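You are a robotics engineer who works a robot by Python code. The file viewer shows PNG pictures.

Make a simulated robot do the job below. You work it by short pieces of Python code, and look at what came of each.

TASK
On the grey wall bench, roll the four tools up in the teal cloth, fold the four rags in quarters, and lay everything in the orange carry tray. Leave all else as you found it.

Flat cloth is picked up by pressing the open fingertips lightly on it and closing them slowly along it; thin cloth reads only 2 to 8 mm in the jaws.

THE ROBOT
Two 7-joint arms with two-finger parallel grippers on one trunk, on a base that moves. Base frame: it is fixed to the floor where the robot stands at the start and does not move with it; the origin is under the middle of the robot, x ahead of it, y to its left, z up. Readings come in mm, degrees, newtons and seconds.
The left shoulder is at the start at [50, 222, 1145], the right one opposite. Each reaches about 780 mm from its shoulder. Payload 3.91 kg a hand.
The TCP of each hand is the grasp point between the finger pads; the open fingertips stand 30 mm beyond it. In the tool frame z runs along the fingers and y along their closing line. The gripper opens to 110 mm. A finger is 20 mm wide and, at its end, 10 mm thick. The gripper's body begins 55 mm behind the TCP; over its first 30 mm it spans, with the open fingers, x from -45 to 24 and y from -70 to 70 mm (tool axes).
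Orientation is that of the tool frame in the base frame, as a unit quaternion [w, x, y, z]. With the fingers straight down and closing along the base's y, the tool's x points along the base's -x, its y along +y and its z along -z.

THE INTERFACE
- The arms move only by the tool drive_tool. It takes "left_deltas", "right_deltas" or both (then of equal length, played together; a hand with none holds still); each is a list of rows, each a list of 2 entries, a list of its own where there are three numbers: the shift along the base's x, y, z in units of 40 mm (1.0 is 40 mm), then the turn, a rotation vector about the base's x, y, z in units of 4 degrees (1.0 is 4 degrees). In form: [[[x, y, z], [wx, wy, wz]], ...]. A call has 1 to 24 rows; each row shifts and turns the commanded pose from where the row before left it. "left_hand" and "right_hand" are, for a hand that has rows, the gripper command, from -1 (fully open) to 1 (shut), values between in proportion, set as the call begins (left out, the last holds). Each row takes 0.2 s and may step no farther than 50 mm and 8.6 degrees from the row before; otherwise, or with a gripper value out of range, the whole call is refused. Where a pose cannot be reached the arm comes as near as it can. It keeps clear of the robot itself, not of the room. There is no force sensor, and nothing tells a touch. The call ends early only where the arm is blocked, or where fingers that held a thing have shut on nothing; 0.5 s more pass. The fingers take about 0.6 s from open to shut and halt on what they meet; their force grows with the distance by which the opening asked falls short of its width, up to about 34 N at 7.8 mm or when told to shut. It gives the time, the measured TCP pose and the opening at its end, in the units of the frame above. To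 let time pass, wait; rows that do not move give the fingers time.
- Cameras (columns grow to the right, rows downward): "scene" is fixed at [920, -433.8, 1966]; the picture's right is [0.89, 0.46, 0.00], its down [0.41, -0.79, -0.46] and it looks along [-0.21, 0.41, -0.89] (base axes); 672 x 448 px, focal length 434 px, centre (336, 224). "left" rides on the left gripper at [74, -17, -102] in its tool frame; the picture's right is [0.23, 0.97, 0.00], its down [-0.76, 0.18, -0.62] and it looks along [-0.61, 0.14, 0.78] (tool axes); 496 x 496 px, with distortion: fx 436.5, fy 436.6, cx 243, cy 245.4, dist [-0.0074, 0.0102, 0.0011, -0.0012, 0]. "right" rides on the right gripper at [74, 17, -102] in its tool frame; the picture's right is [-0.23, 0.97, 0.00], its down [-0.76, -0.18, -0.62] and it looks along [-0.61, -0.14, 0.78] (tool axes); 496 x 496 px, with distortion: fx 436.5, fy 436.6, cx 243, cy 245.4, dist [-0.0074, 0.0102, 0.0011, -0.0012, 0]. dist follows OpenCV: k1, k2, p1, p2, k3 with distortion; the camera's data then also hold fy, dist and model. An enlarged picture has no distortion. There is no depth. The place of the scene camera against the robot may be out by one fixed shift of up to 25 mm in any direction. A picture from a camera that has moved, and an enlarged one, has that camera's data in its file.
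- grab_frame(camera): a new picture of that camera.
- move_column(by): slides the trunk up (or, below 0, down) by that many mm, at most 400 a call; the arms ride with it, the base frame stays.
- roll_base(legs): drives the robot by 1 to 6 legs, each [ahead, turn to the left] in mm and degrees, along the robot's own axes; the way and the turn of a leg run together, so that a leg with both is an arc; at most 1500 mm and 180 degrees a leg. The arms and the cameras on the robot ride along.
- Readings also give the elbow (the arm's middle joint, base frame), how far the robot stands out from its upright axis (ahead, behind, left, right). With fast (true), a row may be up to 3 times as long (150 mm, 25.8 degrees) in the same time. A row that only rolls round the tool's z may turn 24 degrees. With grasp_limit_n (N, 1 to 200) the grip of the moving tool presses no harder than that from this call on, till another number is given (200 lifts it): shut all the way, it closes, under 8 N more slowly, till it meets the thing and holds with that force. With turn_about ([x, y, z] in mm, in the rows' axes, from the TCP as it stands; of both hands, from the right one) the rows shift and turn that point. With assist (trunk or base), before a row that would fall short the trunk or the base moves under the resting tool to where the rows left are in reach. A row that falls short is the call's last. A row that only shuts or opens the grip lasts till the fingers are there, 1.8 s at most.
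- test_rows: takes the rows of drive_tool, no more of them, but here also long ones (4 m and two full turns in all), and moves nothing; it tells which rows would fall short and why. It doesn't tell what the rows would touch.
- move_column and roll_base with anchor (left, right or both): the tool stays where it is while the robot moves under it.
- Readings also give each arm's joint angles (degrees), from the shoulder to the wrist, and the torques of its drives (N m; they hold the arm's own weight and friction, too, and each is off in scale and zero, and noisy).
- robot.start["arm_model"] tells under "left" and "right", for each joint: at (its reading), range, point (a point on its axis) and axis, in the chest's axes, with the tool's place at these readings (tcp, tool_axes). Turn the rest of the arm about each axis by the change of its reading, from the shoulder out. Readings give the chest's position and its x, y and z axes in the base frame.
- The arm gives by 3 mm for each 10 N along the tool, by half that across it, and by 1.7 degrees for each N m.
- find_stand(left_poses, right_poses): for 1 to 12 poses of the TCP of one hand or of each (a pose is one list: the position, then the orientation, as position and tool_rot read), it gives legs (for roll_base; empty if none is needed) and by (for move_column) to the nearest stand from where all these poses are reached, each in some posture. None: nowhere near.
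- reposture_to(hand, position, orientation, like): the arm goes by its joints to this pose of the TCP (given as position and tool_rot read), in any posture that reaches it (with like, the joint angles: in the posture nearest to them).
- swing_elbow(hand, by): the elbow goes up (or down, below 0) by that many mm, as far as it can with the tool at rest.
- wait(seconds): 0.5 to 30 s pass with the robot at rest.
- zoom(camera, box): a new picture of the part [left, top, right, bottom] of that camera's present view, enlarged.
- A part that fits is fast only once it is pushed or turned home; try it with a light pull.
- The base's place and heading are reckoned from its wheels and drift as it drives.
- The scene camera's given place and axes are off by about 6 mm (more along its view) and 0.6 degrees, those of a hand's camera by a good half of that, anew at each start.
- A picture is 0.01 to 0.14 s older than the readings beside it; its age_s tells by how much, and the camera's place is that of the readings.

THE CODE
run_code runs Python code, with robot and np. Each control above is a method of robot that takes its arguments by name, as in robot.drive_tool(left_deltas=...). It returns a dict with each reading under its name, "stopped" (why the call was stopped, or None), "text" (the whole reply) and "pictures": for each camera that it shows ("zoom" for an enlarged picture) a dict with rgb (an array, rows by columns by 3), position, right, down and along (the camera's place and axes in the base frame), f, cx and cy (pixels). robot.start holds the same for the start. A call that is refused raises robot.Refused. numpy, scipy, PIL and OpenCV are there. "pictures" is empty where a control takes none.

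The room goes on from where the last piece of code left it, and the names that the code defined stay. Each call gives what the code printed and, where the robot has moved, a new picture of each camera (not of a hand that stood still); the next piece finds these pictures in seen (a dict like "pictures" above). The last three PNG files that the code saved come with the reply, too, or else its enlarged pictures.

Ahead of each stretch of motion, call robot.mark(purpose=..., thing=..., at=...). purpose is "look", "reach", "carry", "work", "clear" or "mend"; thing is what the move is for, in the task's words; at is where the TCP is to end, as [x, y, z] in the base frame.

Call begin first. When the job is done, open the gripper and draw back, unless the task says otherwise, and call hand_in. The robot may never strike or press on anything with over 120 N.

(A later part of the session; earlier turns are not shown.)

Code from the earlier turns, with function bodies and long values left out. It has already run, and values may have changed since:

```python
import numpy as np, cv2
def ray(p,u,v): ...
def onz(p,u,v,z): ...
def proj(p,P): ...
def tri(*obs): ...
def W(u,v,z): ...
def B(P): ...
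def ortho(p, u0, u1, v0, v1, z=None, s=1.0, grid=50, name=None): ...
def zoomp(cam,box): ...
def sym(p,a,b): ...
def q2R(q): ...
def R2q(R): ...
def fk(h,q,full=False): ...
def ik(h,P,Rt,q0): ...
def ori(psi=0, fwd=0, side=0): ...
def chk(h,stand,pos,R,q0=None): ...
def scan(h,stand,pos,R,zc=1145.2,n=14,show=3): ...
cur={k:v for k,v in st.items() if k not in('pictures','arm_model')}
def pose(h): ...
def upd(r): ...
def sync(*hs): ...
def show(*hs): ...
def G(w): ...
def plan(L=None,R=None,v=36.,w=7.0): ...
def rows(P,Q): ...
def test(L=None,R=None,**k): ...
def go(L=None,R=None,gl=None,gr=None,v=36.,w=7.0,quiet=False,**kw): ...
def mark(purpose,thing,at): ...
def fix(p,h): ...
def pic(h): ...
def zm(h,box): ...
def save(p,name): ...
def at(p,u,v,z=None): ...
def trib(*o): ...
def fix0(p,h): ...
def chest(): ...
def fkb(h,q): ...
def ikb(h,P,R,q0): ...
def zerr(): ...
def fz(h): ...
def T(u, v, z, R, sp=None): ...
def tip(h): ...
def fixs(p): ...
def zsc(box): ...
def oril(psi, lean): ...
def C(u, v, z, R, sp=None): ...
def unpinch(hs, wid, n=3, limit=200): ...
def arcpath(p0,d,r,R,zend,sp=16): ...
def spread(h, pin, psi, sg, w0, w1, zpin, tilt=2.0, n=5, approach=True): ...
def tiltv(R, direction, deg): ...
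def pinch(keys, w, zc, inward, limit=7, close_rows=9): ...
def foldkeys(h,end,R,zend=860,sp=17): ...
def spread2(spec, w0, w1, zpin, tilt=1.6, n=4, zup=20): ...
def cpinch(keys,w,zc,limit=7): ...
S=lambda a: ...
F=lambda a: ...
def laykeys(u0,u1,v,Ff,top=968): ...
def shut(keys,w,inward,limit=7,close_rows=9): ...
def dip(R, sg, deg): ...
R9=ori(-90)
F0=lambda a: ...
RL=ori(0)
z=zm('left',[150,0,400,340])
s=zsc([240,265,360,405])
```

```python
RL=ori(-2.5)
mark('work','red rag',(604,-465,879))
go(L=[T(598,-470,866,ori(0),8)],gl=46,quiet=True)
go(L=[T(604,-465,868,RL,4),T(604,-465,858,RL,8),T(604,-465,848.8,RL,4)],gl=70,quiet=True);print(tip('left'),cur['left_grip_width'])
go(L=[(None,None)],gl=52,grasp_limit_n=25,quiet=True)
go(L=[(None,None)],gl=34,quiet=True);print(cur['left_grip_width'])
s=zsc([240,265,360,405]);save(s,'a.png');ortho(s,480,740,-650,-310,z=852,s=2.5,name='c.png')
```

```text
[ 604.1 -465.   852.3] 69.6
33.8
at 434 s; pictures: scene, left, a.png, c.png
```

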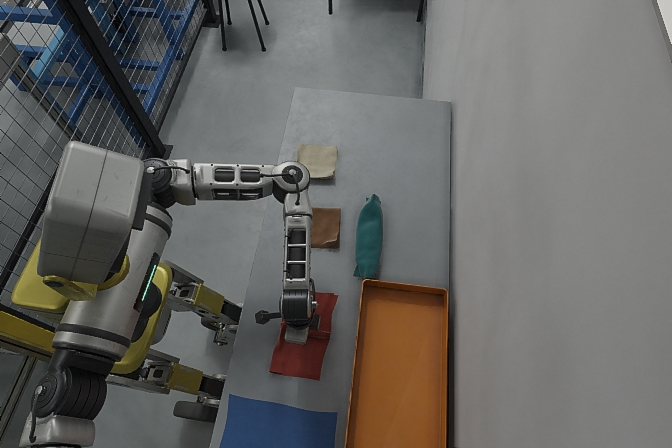

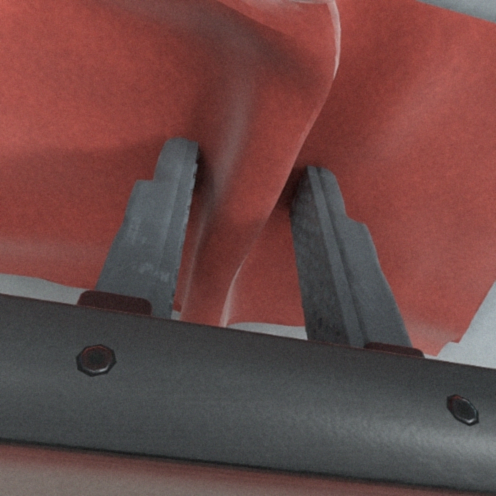

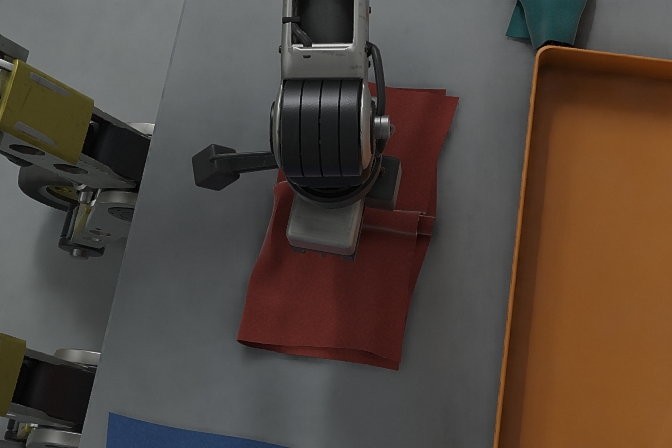

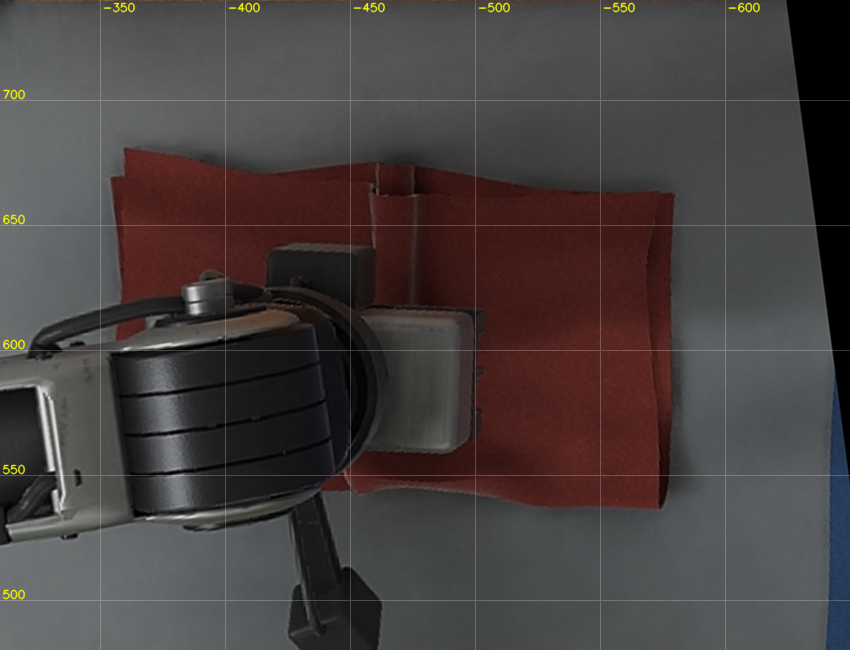

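```python
go(L=[(None,None)],gl=18,quiet=True);print(cur['left_grip_width'])
go(L=[T(604,-465,850.6,RL,1)],gl=0,grasp_limit_n=30,quiet=True);print(tip('left'),cur['left_grip_width'])
s=zsc([290,300,345,360]);save(s,'b.png')
z=zm('left',[150,0,400,340]);save(z,'a.png')
```

```text
17.3
[ 604.4 -465.6  852.3] 8.6
at 436 s; pictures: scene, left, b.png, a.png
```

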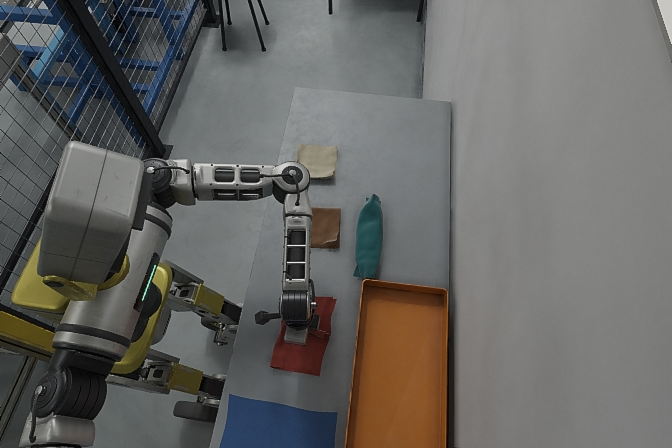

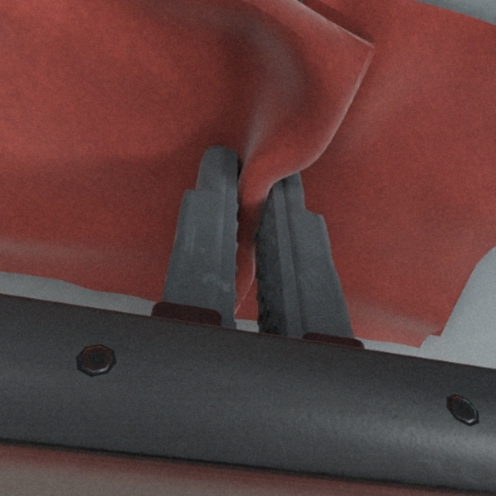

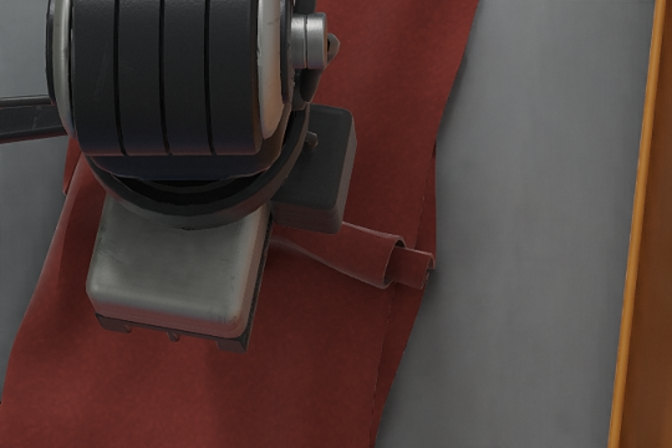

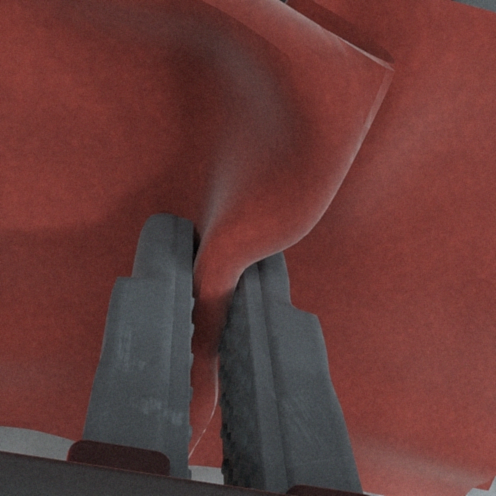

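```python
go(L=[T(604,-465,856,RL,3),T(604,-465,880,RL,9)],gl=0,grasp_limit_n=200,quiet=True);print(tip('left'),cur['left_grip_width'])
s=zsc([290,300,345,360]);save(s,'b.png')
s=zsc([240,265,360,405]);ortho(s,480,740,-650,-310,z=852,s=2.5,name='c.png')
```

```text
[ 603.8 -464.4  880.4] 8.4
at 438 s; pictures: scene, left, b.png, c.png
```

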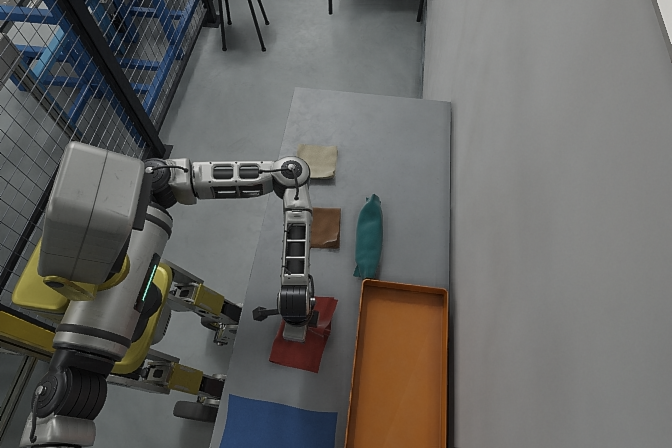

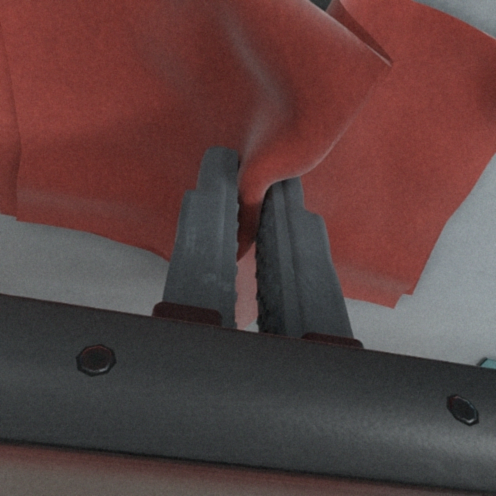

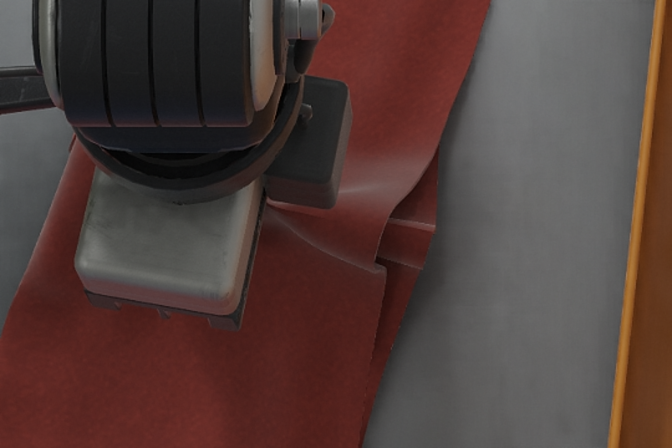

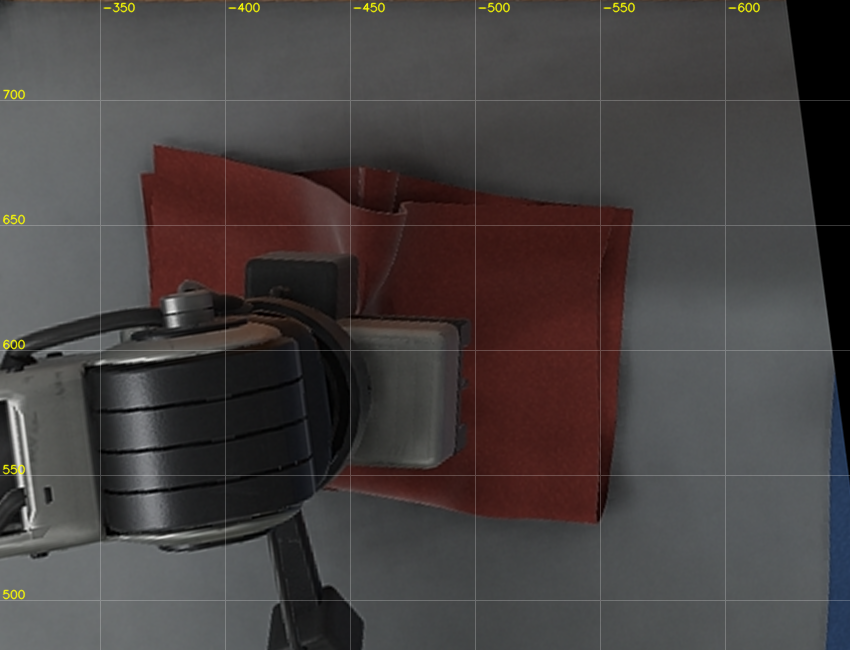

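```python
go(L=[T(604,-465,912,RL,12)],gl=0,quiet=True);print(cur['left_grip_width'])
s=zsc([260,290,350,380]);save(s,'b.png')
```

```text
8.4
at 439 s; pictures: scene, left, b.png
```

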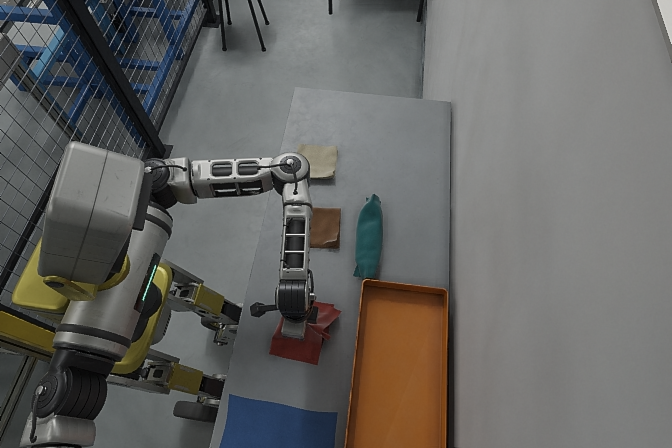

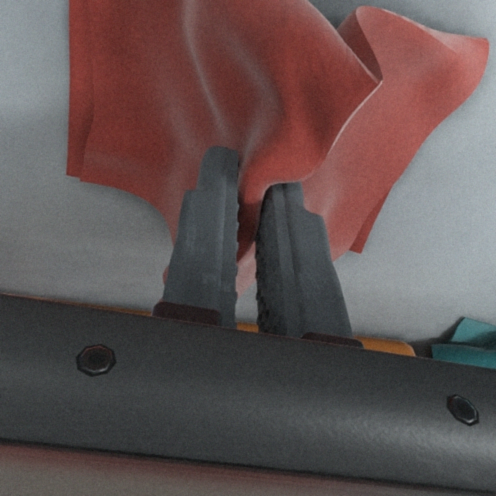

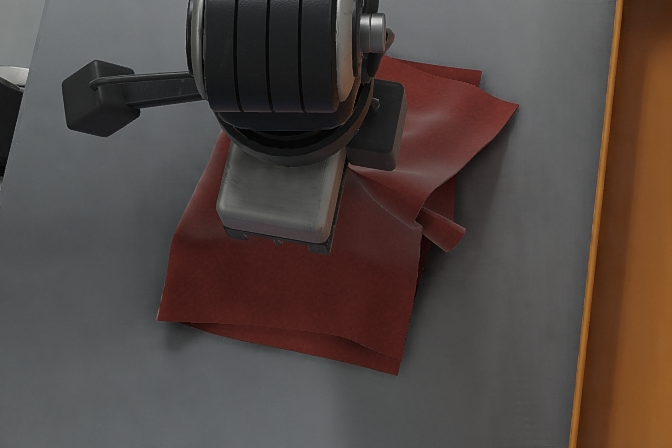

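```python
s=zsc([260,290,350,380]);ortho(s,500,720,-580,-350,z=852,s=3.5,name='c.png')
q=pic('left');save(zm('left',[250,0,496,260]),'a.png')
```

```text
at 439 s; pictures: c.png, a.png
```

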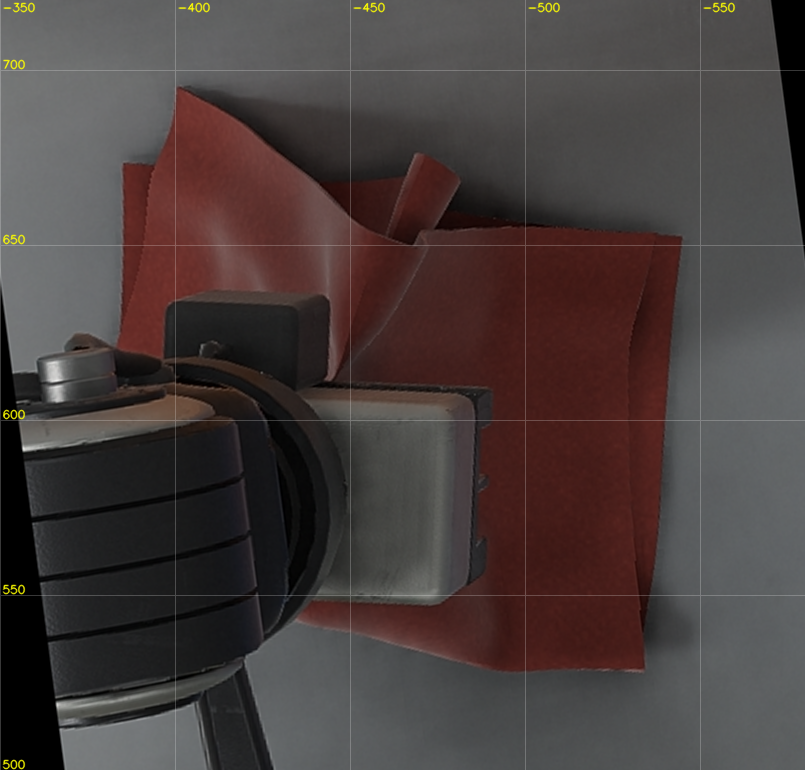

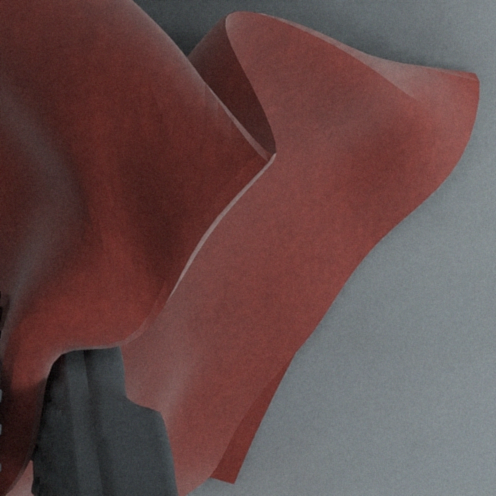

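```python
go(L=[T(604,-470,975,ori(0),14)],gl=0,quiet=True);print(cur['left_grip_width'])
s=zsc([260,290,350,380]);save(s,'b.png')
```

```text
8.4
at 441 s; pictures: scene, left, b.png
```

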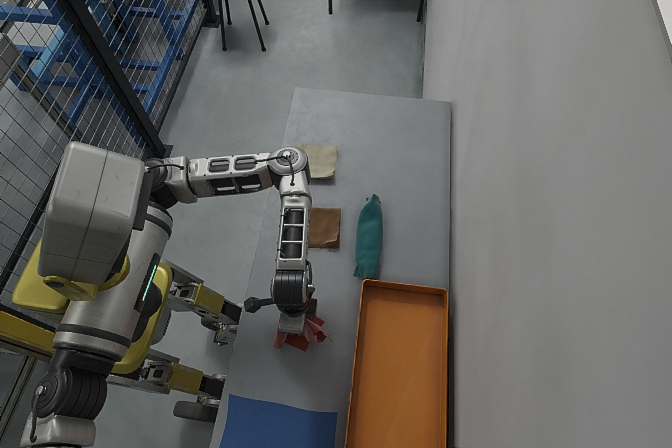

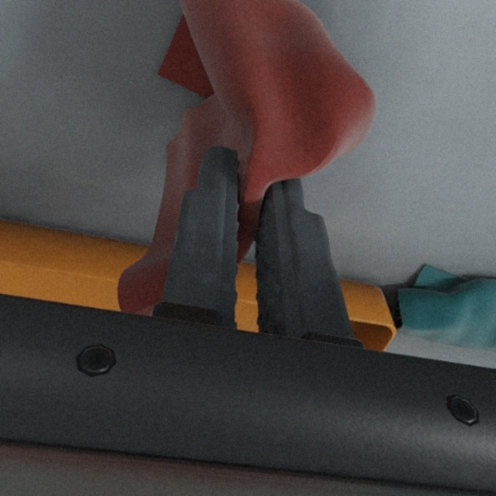

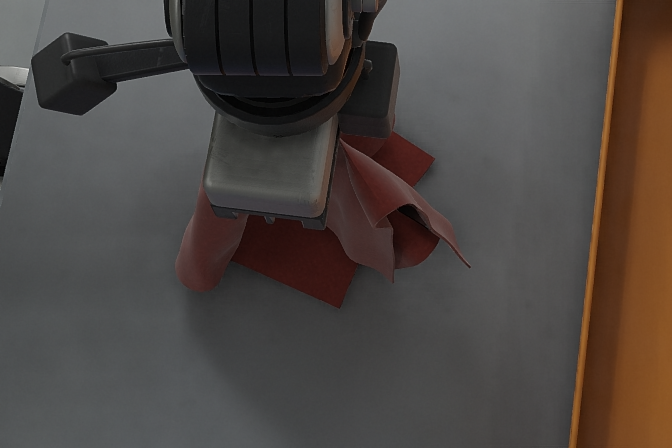

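```python
s=zsc([260,290,350,380]);ortho(s,500,720,-580,-350,z=852,s=3.5,name='c.png')
q=pic('left');ortho(q,500,720,-580,-350,z=851,s=3.5,name='a.png')
```

```text
at 441 s; pictures: c.png, a.png
```

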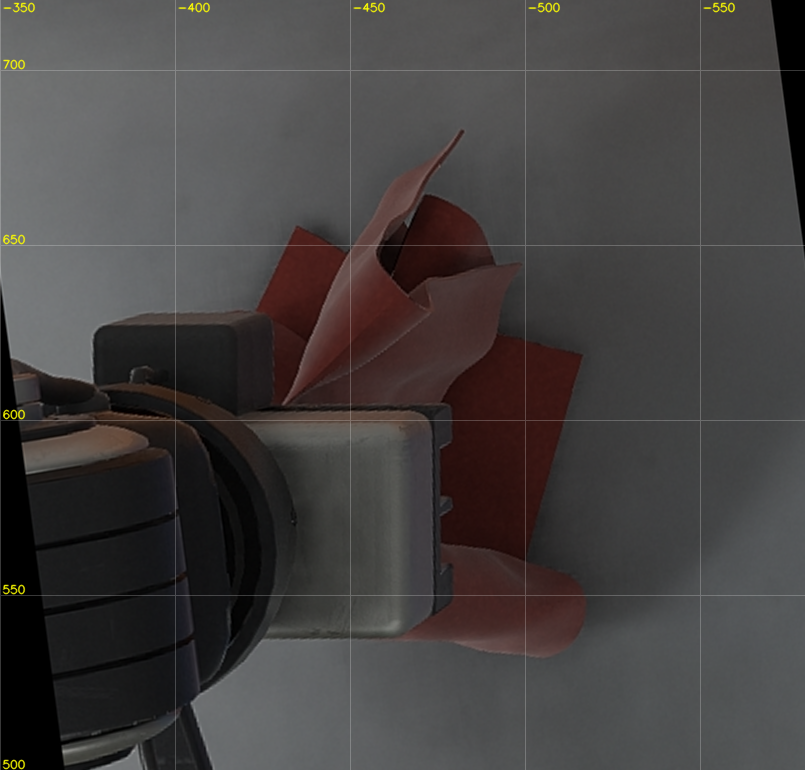

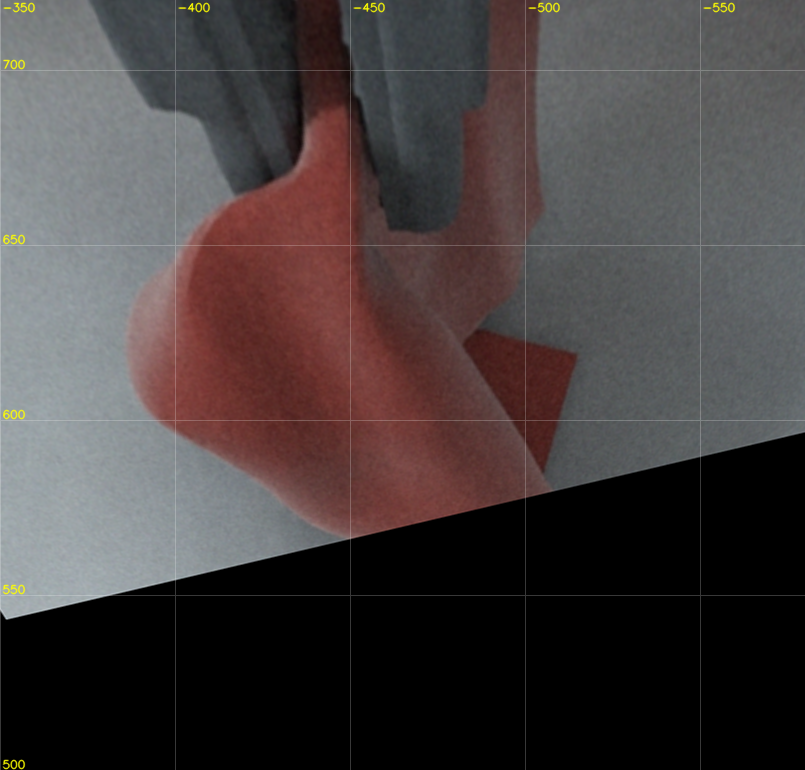

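```python
mark('mend','red rag',(495,-470,920))
go(L=[T(560,-470,968,ori(0),14),T(515,-470,930,ori(0),16),T(495,-470,888,ori(0),14)],gl=0,quiet=True)
s=zsc([235,280,350,390]);save(s,'b.png');ortho(s,420,720,-600,-330,z=852,s=2.8,name='c.png')
```

```text
at 444 s; pictures: scene, left, b.png, c.png
```

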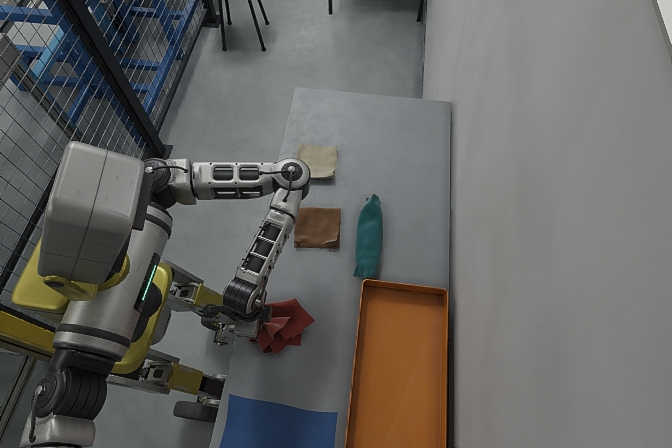

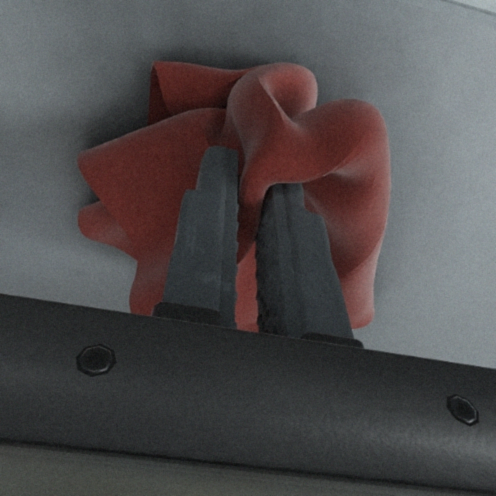

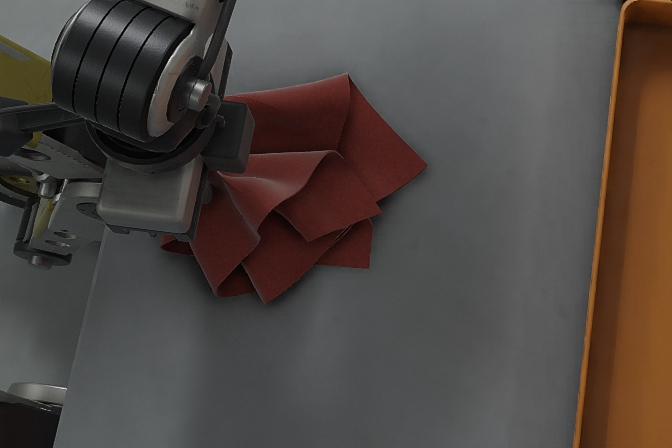

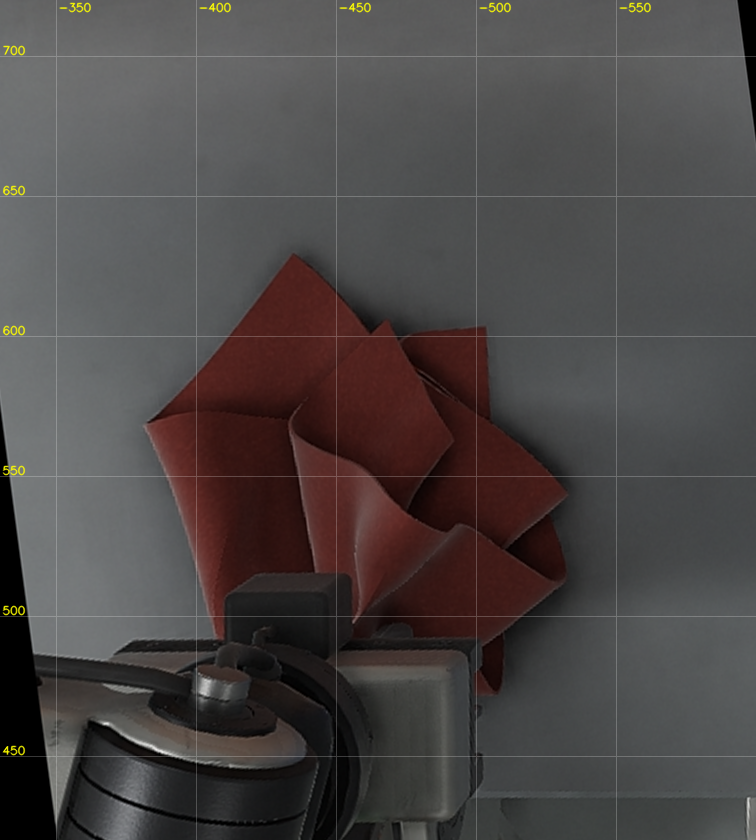

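```python
go(L=[T(495,-470,893,ori(0),2)],gl=36,grasp_limit_n=200,quiet=True)
mark('mend','red rag',(600,-428,935))
go(L=[T(500,-465,935,ori(-5),20),T(600,-428,925,ori(-128))],gl=35,w=9 if False else 8.0)
q=pic('left');ortho(q,500,700,-560,-340,z=851,s=3.5,name='a.png')
s=zsc([235,280,350,390]);ortho(s,420,720,-600,-330,z=852,s=2.8,name='c.png')
```

```text
left uvz [ 599.7 -427.4  956.2] cmd-err [-0.3  0.6  1.2] ang 0.3 grip 36.5 q [89, 27, -89, 107, 89, -90, -46] el [ 538. -145. 1143.]
t 448.7 robot [ 203.3 -479. ] -1.4 chest z 1148.2 stopped None
at 449 s; pictures: scene, left, a.png, c.png
```

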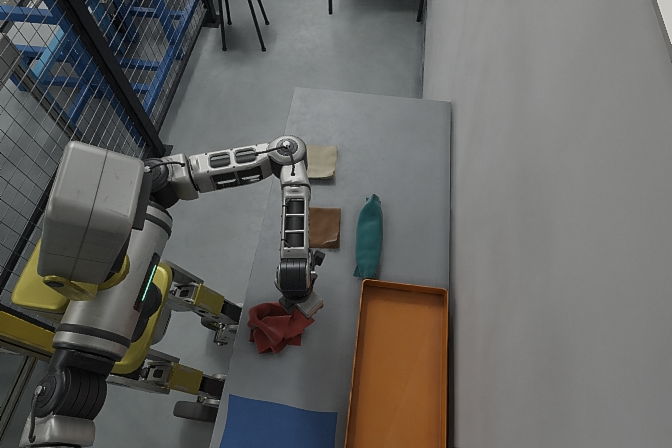

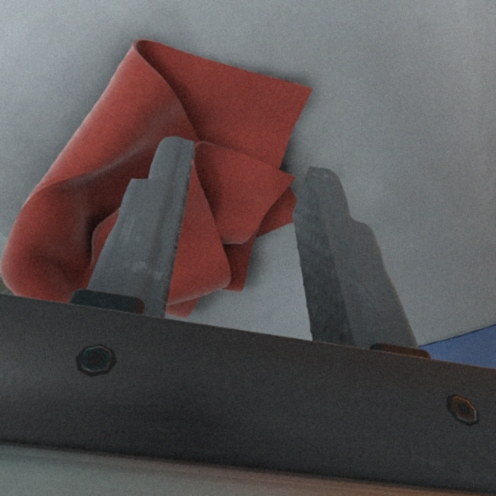

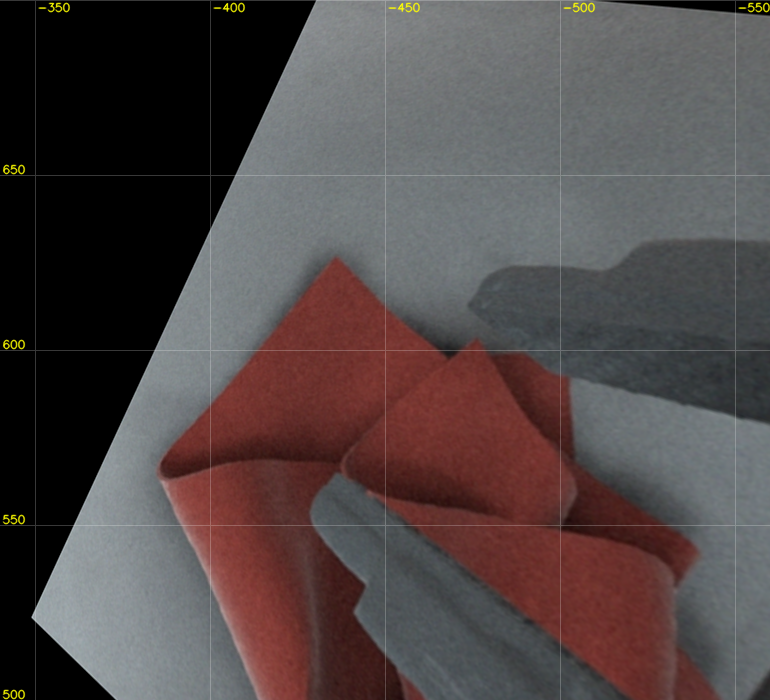

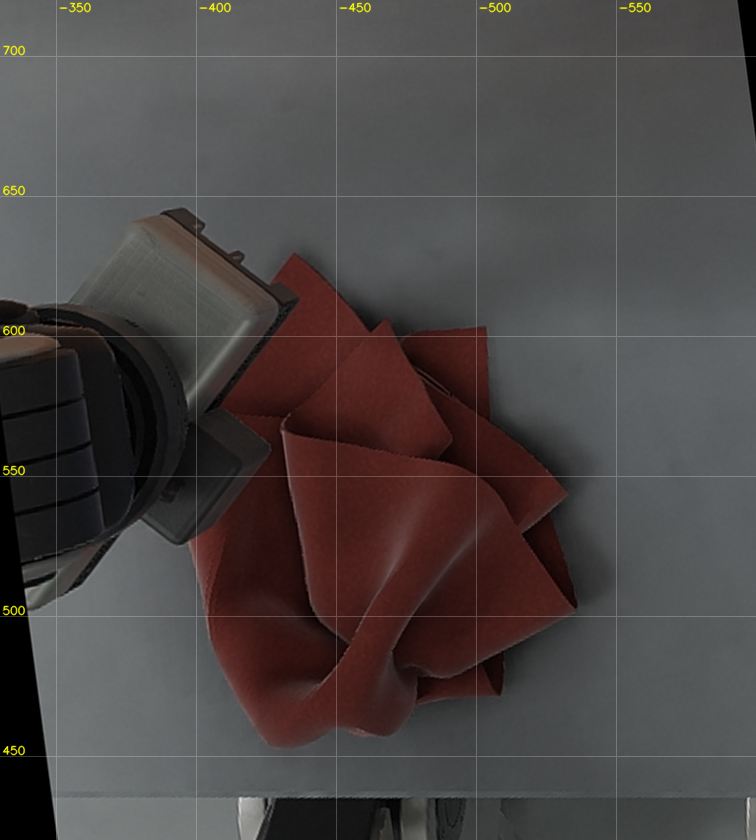

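```python
sync('left');Ra=ori(-130)
go(L=[T(600.6,-430.6,862,Ra,20),T(600.6,-430.6,850.0,Ra,4)],gl=35,grasp_limit_n=200,quiet=True);t=tip('left');print(t,cur['left_grip_width'])
tilt=0.0 if t[2]<852.05 else np.degrees((t[2]-851.7)/41)+0.4
if tilt: go(L=[T(600.6,-430.6,850.0,dip(Ra,1,tilt),4)],quiet=True)
go(L=[T(600.6-16*0.766,-430.6+16*0.643,850.0,dip(Ra,1,tilt*2),1.8)],gl=0,grasp_limit_n=7,quiet=True)
if cur['left_grip_width']>9: go(L=[(None,None)],gl=0,quiet=True)
print(tilt,cur['left_grip_width'])
if cur['left_grip_width']>1.5:
    mark('mend','red rag',(650,-320,905))
    go(L=[T(596,-414,866,ori(-126),10),T(635,-365,876,ori(-105),14),T(650,-320,876,ori(-90),14)],gl=0,grasp_limit_n=16)
s=zsc([235,250,365,390]);ortho(s,420,740,-600,-250,z=852,s=2.5,name='c.png')
```

```text
[ 600.6 -430.3  851.9] 33.6
0.0 2.9
left uvz [ 649.4 -319.9  906. ] cmd-err [-0.6  0.1  0. ] ang 0.3 grip 2.4 q [84, 42, -91, 102, 84, -86, -28] el [ 498.  -76. 1120.]
t 455.1 robot [ 203.4 -478.9] -1.4 chest z 1147.2 stopped None
at 455 s; pictures: scene, left, c.png
```

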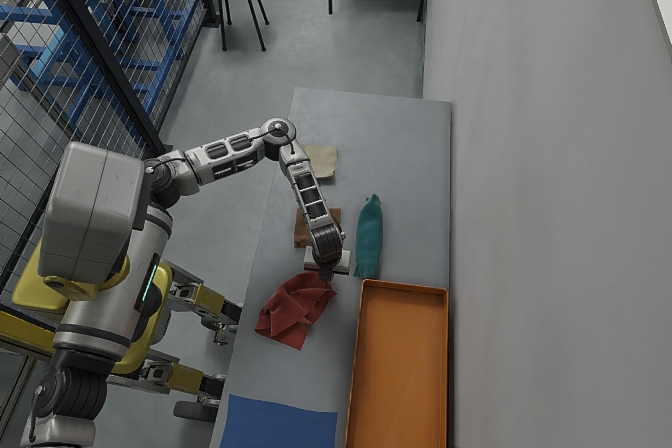

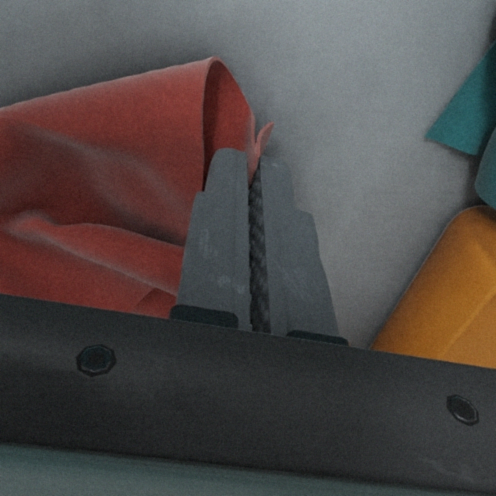

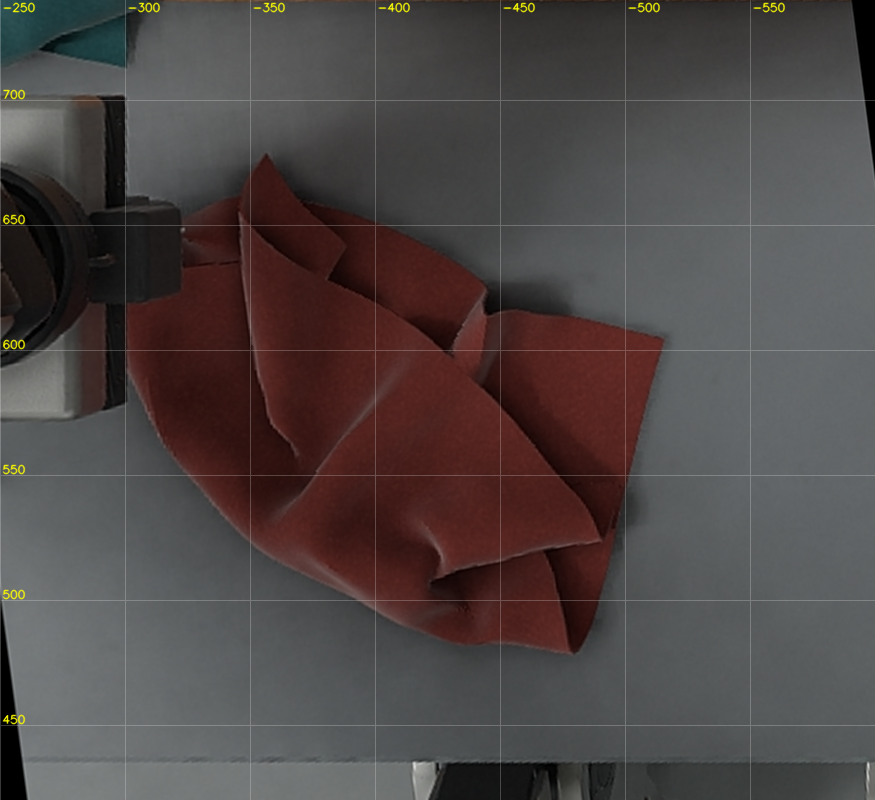

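```python
sync('right');Rb=ori(-104)
mark('mend','red rag',(582,-494,881))
go(R=[T(582,-540,930,Rb,34),T(582,-495,895,Rb,20)],gr=37,grasp_limit_n=16)
p=pic('right');ortho(p,500,660,-570,-420,z=851,s=4,grid=20,name='b.png')
```

```text
right uvz [ 582.5 -495.1  924.7] cmd-err [ 0.5 -0.1 -0.3] ang 0.2 grip 38.4 q [102, 15, -109, 104, -82, 72, 8] el [ 535. -766. 1201.]
t 458.5 robot [ 203.3 -479. ] -1.4 chest z 1147.8 stopped None
at 458 s; pictures: scene, right, b.png
```

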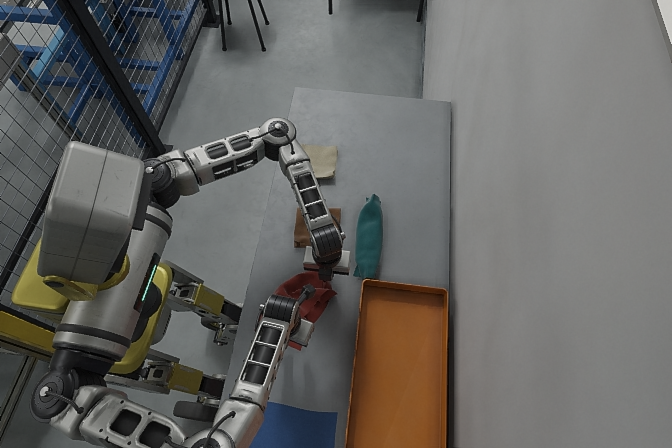

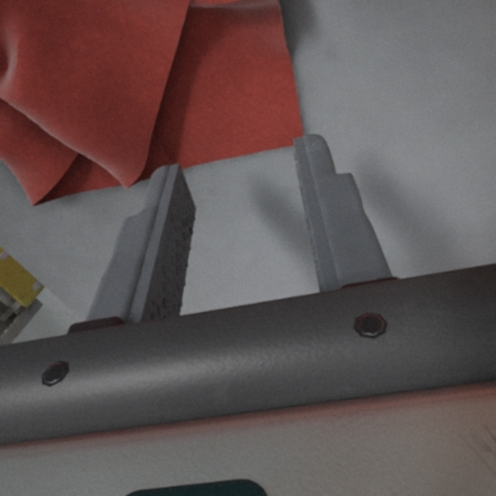

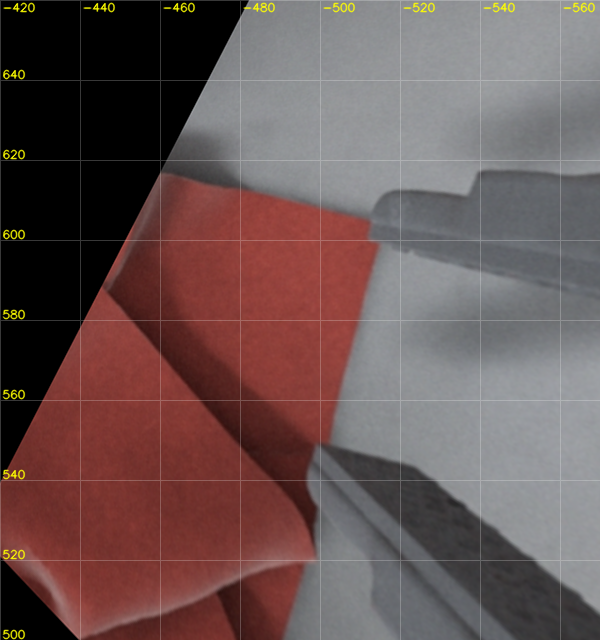

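```python
go(R=[T(583.5,-495.5,860,Rb,16),T(583.5,-495.5,849.5,Rb,4)],gr=38,grasp_limit_n=200,quiet=True);t=tip('right');print(t,cur['right_grip_width'])
tilt=0.0 if t[2]<851.35 else np.degrees((t[2]-850.95)/43)+0.4
if tilt: go(R=[T(583.5,-495.5,849.5,dip(Rb,1,tilt),4)],quiet=True)
go(R=[T(583.5-17.5*0.97,-495.5+17.5*0.242,849.5,dip(Rb,1,tilt*2),2)],gr=0,grasp_limit_n=7,quiet=True)
if cur['right_grip_width']>9: go(R=[(None,None)],gr=0,quiet=True)
print(tilt,cur['right_grip_width'])
kl=[T(650,-322,884,F0(0),8),T(635,-335,925,F0(0),14),T(545,-350,958,F0(-3),18),T(455,-350,980,F0(-12),18),T(408,-350,1045,F0(-6),18)]
kr=[T(580,-505,872,ori(-100),10),T(620,-553,925,F0(0),14),T(545,-573,958,F0(-3),18),T(455,-574,980,F0(-12),18),T(408,-574,1045,F0(-6),18)]
if cur['right_grip_width']>1.5 and 'every row' in test(L=kl,R=kr)['text']:
    mark('mend','red rag',(411,-350,1075))
    go(L=kl,R=kr,gl=0,gr=0,grasp_limit_n=16)
s=zsc([170,240,300,400]);save(s,'a.png')
```

```text
[ 583.7 -495.6  851.2] 38.4
0.0 2.4
24 rows: every row is in reach
left uvz [ 410.7 -349.4 1074.8] cmd-err [-0.5  0.6 -0. ] ang 0.5 grip 2.4 q [105, 43, -72, 142, 126, -97, 16] el [ 487.  -72. 1215.]
right uvz [ 411.9 -574.4 1074.5] cmd-err [ 0.7 -0.4 -0.3] ang 0.2 grip 2.4 q [124, 36, -91, 138, -51, 82, 8] el [ 456. -861. 1290.]
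t 467.4 robot [ 203.3 -479. ] -1.4 chest z 1147.4 stopped None
at 468 s; pictures: scene, right, left, a.png
```

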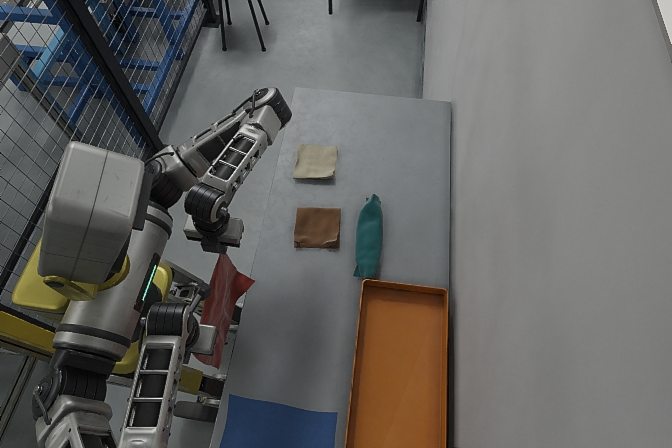

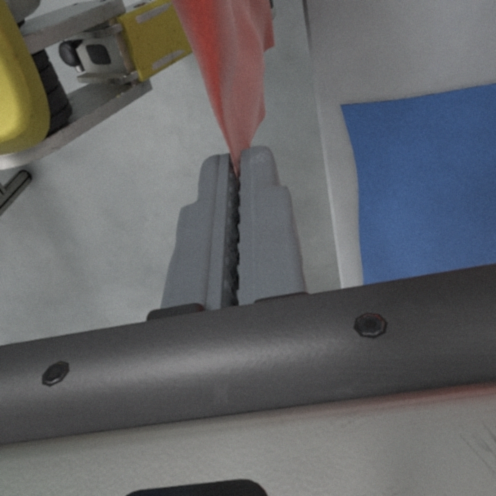

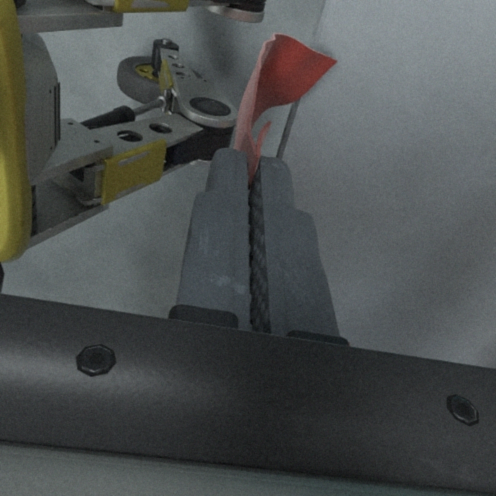

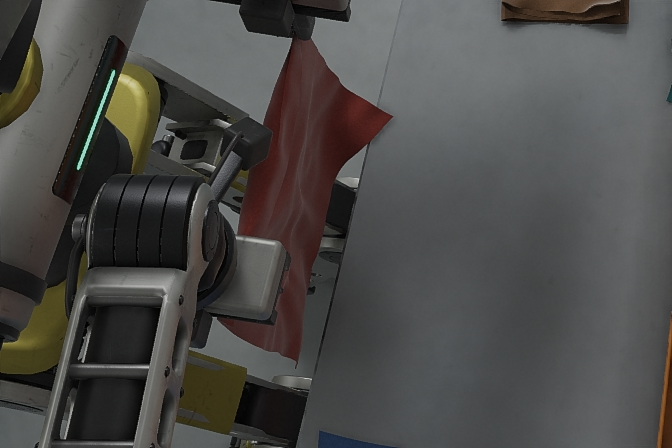

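```python
kl=[T(392,-350,1072,F0(-6),12),T(394,-350,1035,F0(-12),14)];kr=[T(392,-574,1072,F0(-6),12),T(394,-574,1035,F0(-12),14)]
if 'every row' in test(L=kl,R=kr)['text']:
    go(L=kl,R=kr,gl=0,gr=0,grasp_limit_n=16)
s=zsc([170,240,300,400]);save(s,'a.png')
```

```text
6 rows: every row is in reach
left uvz [ 400.2 -349.8 1064.5] cmd-err [-0.   0.2  0.2] ang 0.2 grip 2.4 q [102, 43, -73, 142, 127, -95, 15] el [ 488.  -69. 1200.]
right uvz [ 401.3 -574.7 1064.3] cmd-err [ 1.1 -0.7 -0. ] ang 0.2 grip 2.4 q [121, 36, -93, 138, -49, 81, 6] el [ 463. -862. 1278.]
t 472.0 robot [ 203.4 -478.9] -1.4 chest z 1148.2 stopped None
at 473 s; pictures: scene, right, left, a.png
```

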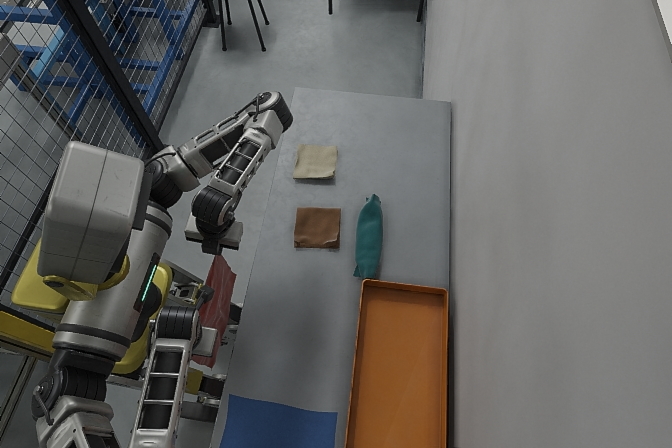

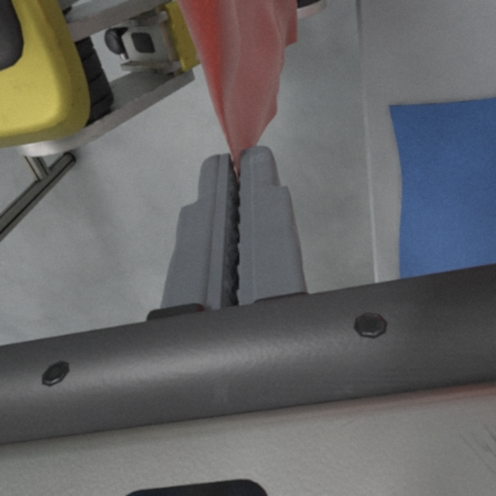

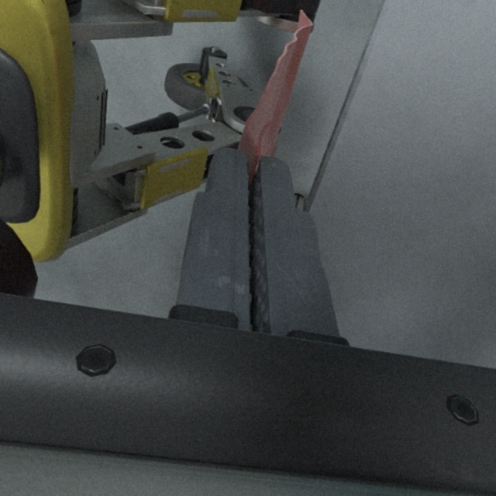

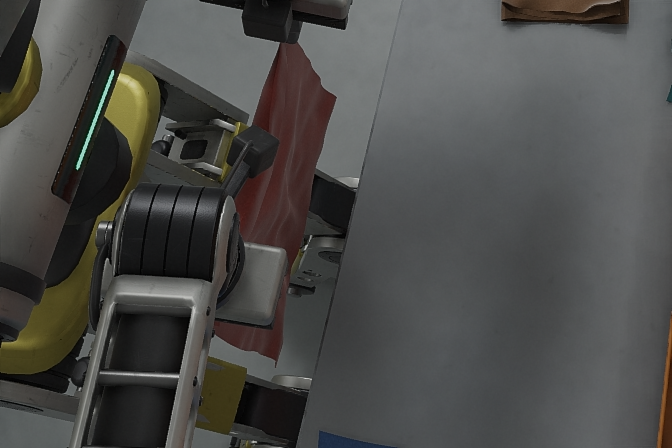

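```python
path=[(440,990,-10,16),(500,945,-5,18),(570,905,0,18),(630,875,0,18),(668,862,0,12),(668,850.2,0,4)]
kl=[T(u,-353,z,F0(a),s) for u,z,a,s in path];kr=[T(u,-579,z-(0.5 if z<855 else 0),F0(a),s) for u,z,a,s in path]
if 'every row' in test(L=kl,R=kr)['text']:
    mark('mend','red rag',(668,-353,881))
    go(L=kl,R=kr,gl=0,gr=0,grasp_limit_n=16)
    unpinch({'left':1,'right':1},{'left':36,'right':38})
    Rr=ori(-90)
    mark('reach','red rag',(581,-378,881))
    go(L=[T(684.5,-353,868,R9,9),T(670,-358,895,R9,20),T(581,-378,895,Rr,28)],R=[T(685.5,-579,868,R9,9),T(670,-575,895,R9,20),T(581,-564,895,Rr,28)],gl=38,gr=38)
    s=zsc([220,255,390,420]);ortho(s,400,760,-660,-300,z=852,s=2.2,name='b.png')
```

```text
23 rows: every row is in reach
left uvz [ 667.8 -352.9  882.7] cmd-err [-0.2  0.1  2.5] ang 0.4 grip 2.4 q [81, 34, -92, 95, 82, -83, -28] el [ 517. -108. 1108.]
right uvz [ 669.3 -578.6  881.9] cmd-err [1.3 0.4 2.2] ang 0.4 grip 2.4 q [96, 24, -112, 90, -85, 70, -27] el [ 525. -811. 1168.]
t 479.3 robot [ 203.3 -479. ] -1.4 chest z 1147.3 stopped None
left uvz [ 580.6 -377.8  924.8] cmd-err [-0.4  0.2 -0.2] ang 0.3 grip 38.9 q [86, 37, -91, 116, 85, -88, -10] el [ 514.  -98. 1127.]
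right uvz [ 582.6 -564.2  925.4] cmd-err [ 1.6 -0.2  0.4] ang 0.3 grip 37.7 q [103, 28, -111, 112, -85, 72, -10] el [ 512. -830. 1203.]
t 483.5 robot [ 203.3 -479. ] -1.4 chest z 1147.2 stopped None
at 483 s; pictures: scene, right, left, b.png
```

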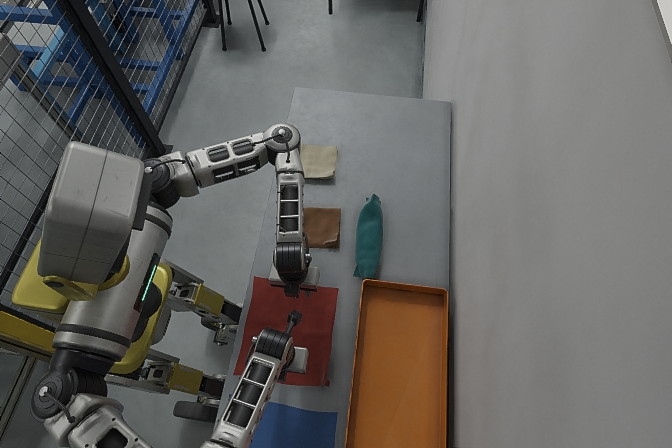

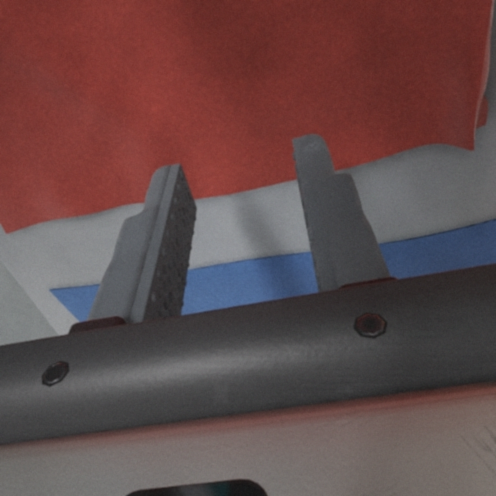

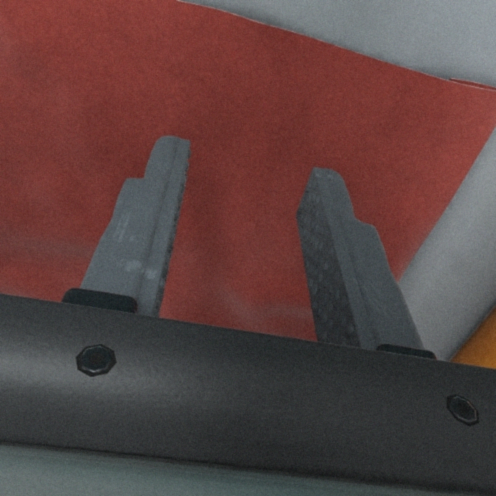

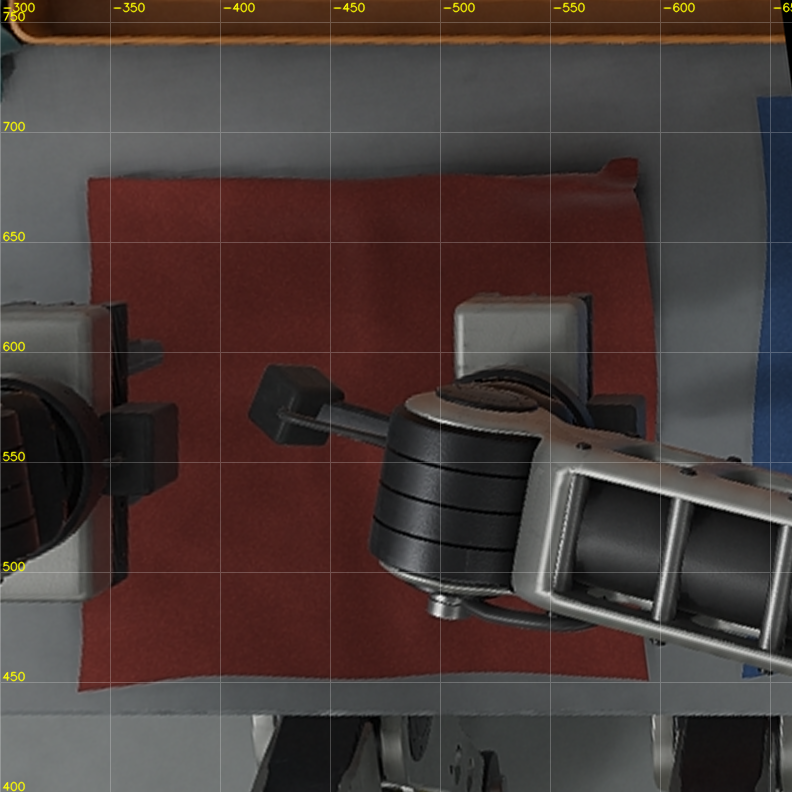

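```python
sync()
Rr=ori(-89.5)
go(L=[T(580,-376,872,Rr,16)],R=[T(582,-562,872,Rr,16)],gl=38,gr=38,quiet=True)
cpinch({'left':(580,-376,Rr),'right':(582,-562,Rr)},38,{'left':850.2,'right':849.6})
if min(cur['left_grip_width'],cur['right_grip_width'])>1.5:
    mark('work','red rag',(700,-375,1015))
    go(L=[T(578,-375,878,Rr,10),T(570,-375,945,F0(0),16),T(590,-375,985,F0(0),18),T(700,-375,988,F0(5),24)],R=[T(580,-563,878,Rr,10),T(571,-563,945,F0(0),16),T(590,-563,985,F0(0),18),T(700,-563,988,F0(5),24)],gl=0,gr=0,grasp_limit_n=14)
s=zsc([300,270,400,400]);save(s,'a.png');save(zm('left',[150,0,350,200]),'b.png')
```

```text
press {'left': np.float64(1.4), 'right': np.float64(1.4)} {'left': array([ 579.7, -375.9,  851.6]), 'right': array([ 581.7, -562. ,  851. ])}
grip {'left': 2.4, 'right': 2.6} {'left': array([ 580. , -375.9,  851.6]), 'right': array([ 581.6, -561.5,  851.1])}
left uvz [ 697.8 -375.  1017.6] cmd-err [ 0.4  0.  -0.3] ang 0.3 grip 2.2 q [94, 30, -84, 90, 88, -95, -28] el [ 531. -131. 1167.]
right uvz [ 696.4 -563.2 1017.4] cmd-err [-1.  -0.2 -0.5] ang 0.2 grip 2.4 q [108, 22, -104, 86, -77, 82, -30] el [ 518. -800. 1230.]
t 492.5 robot [ 203.3 -479. ] -1.4 chest z 1147.7 stopped None
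at 494 s; pictures: scene, right, left, a.png, b.png
```

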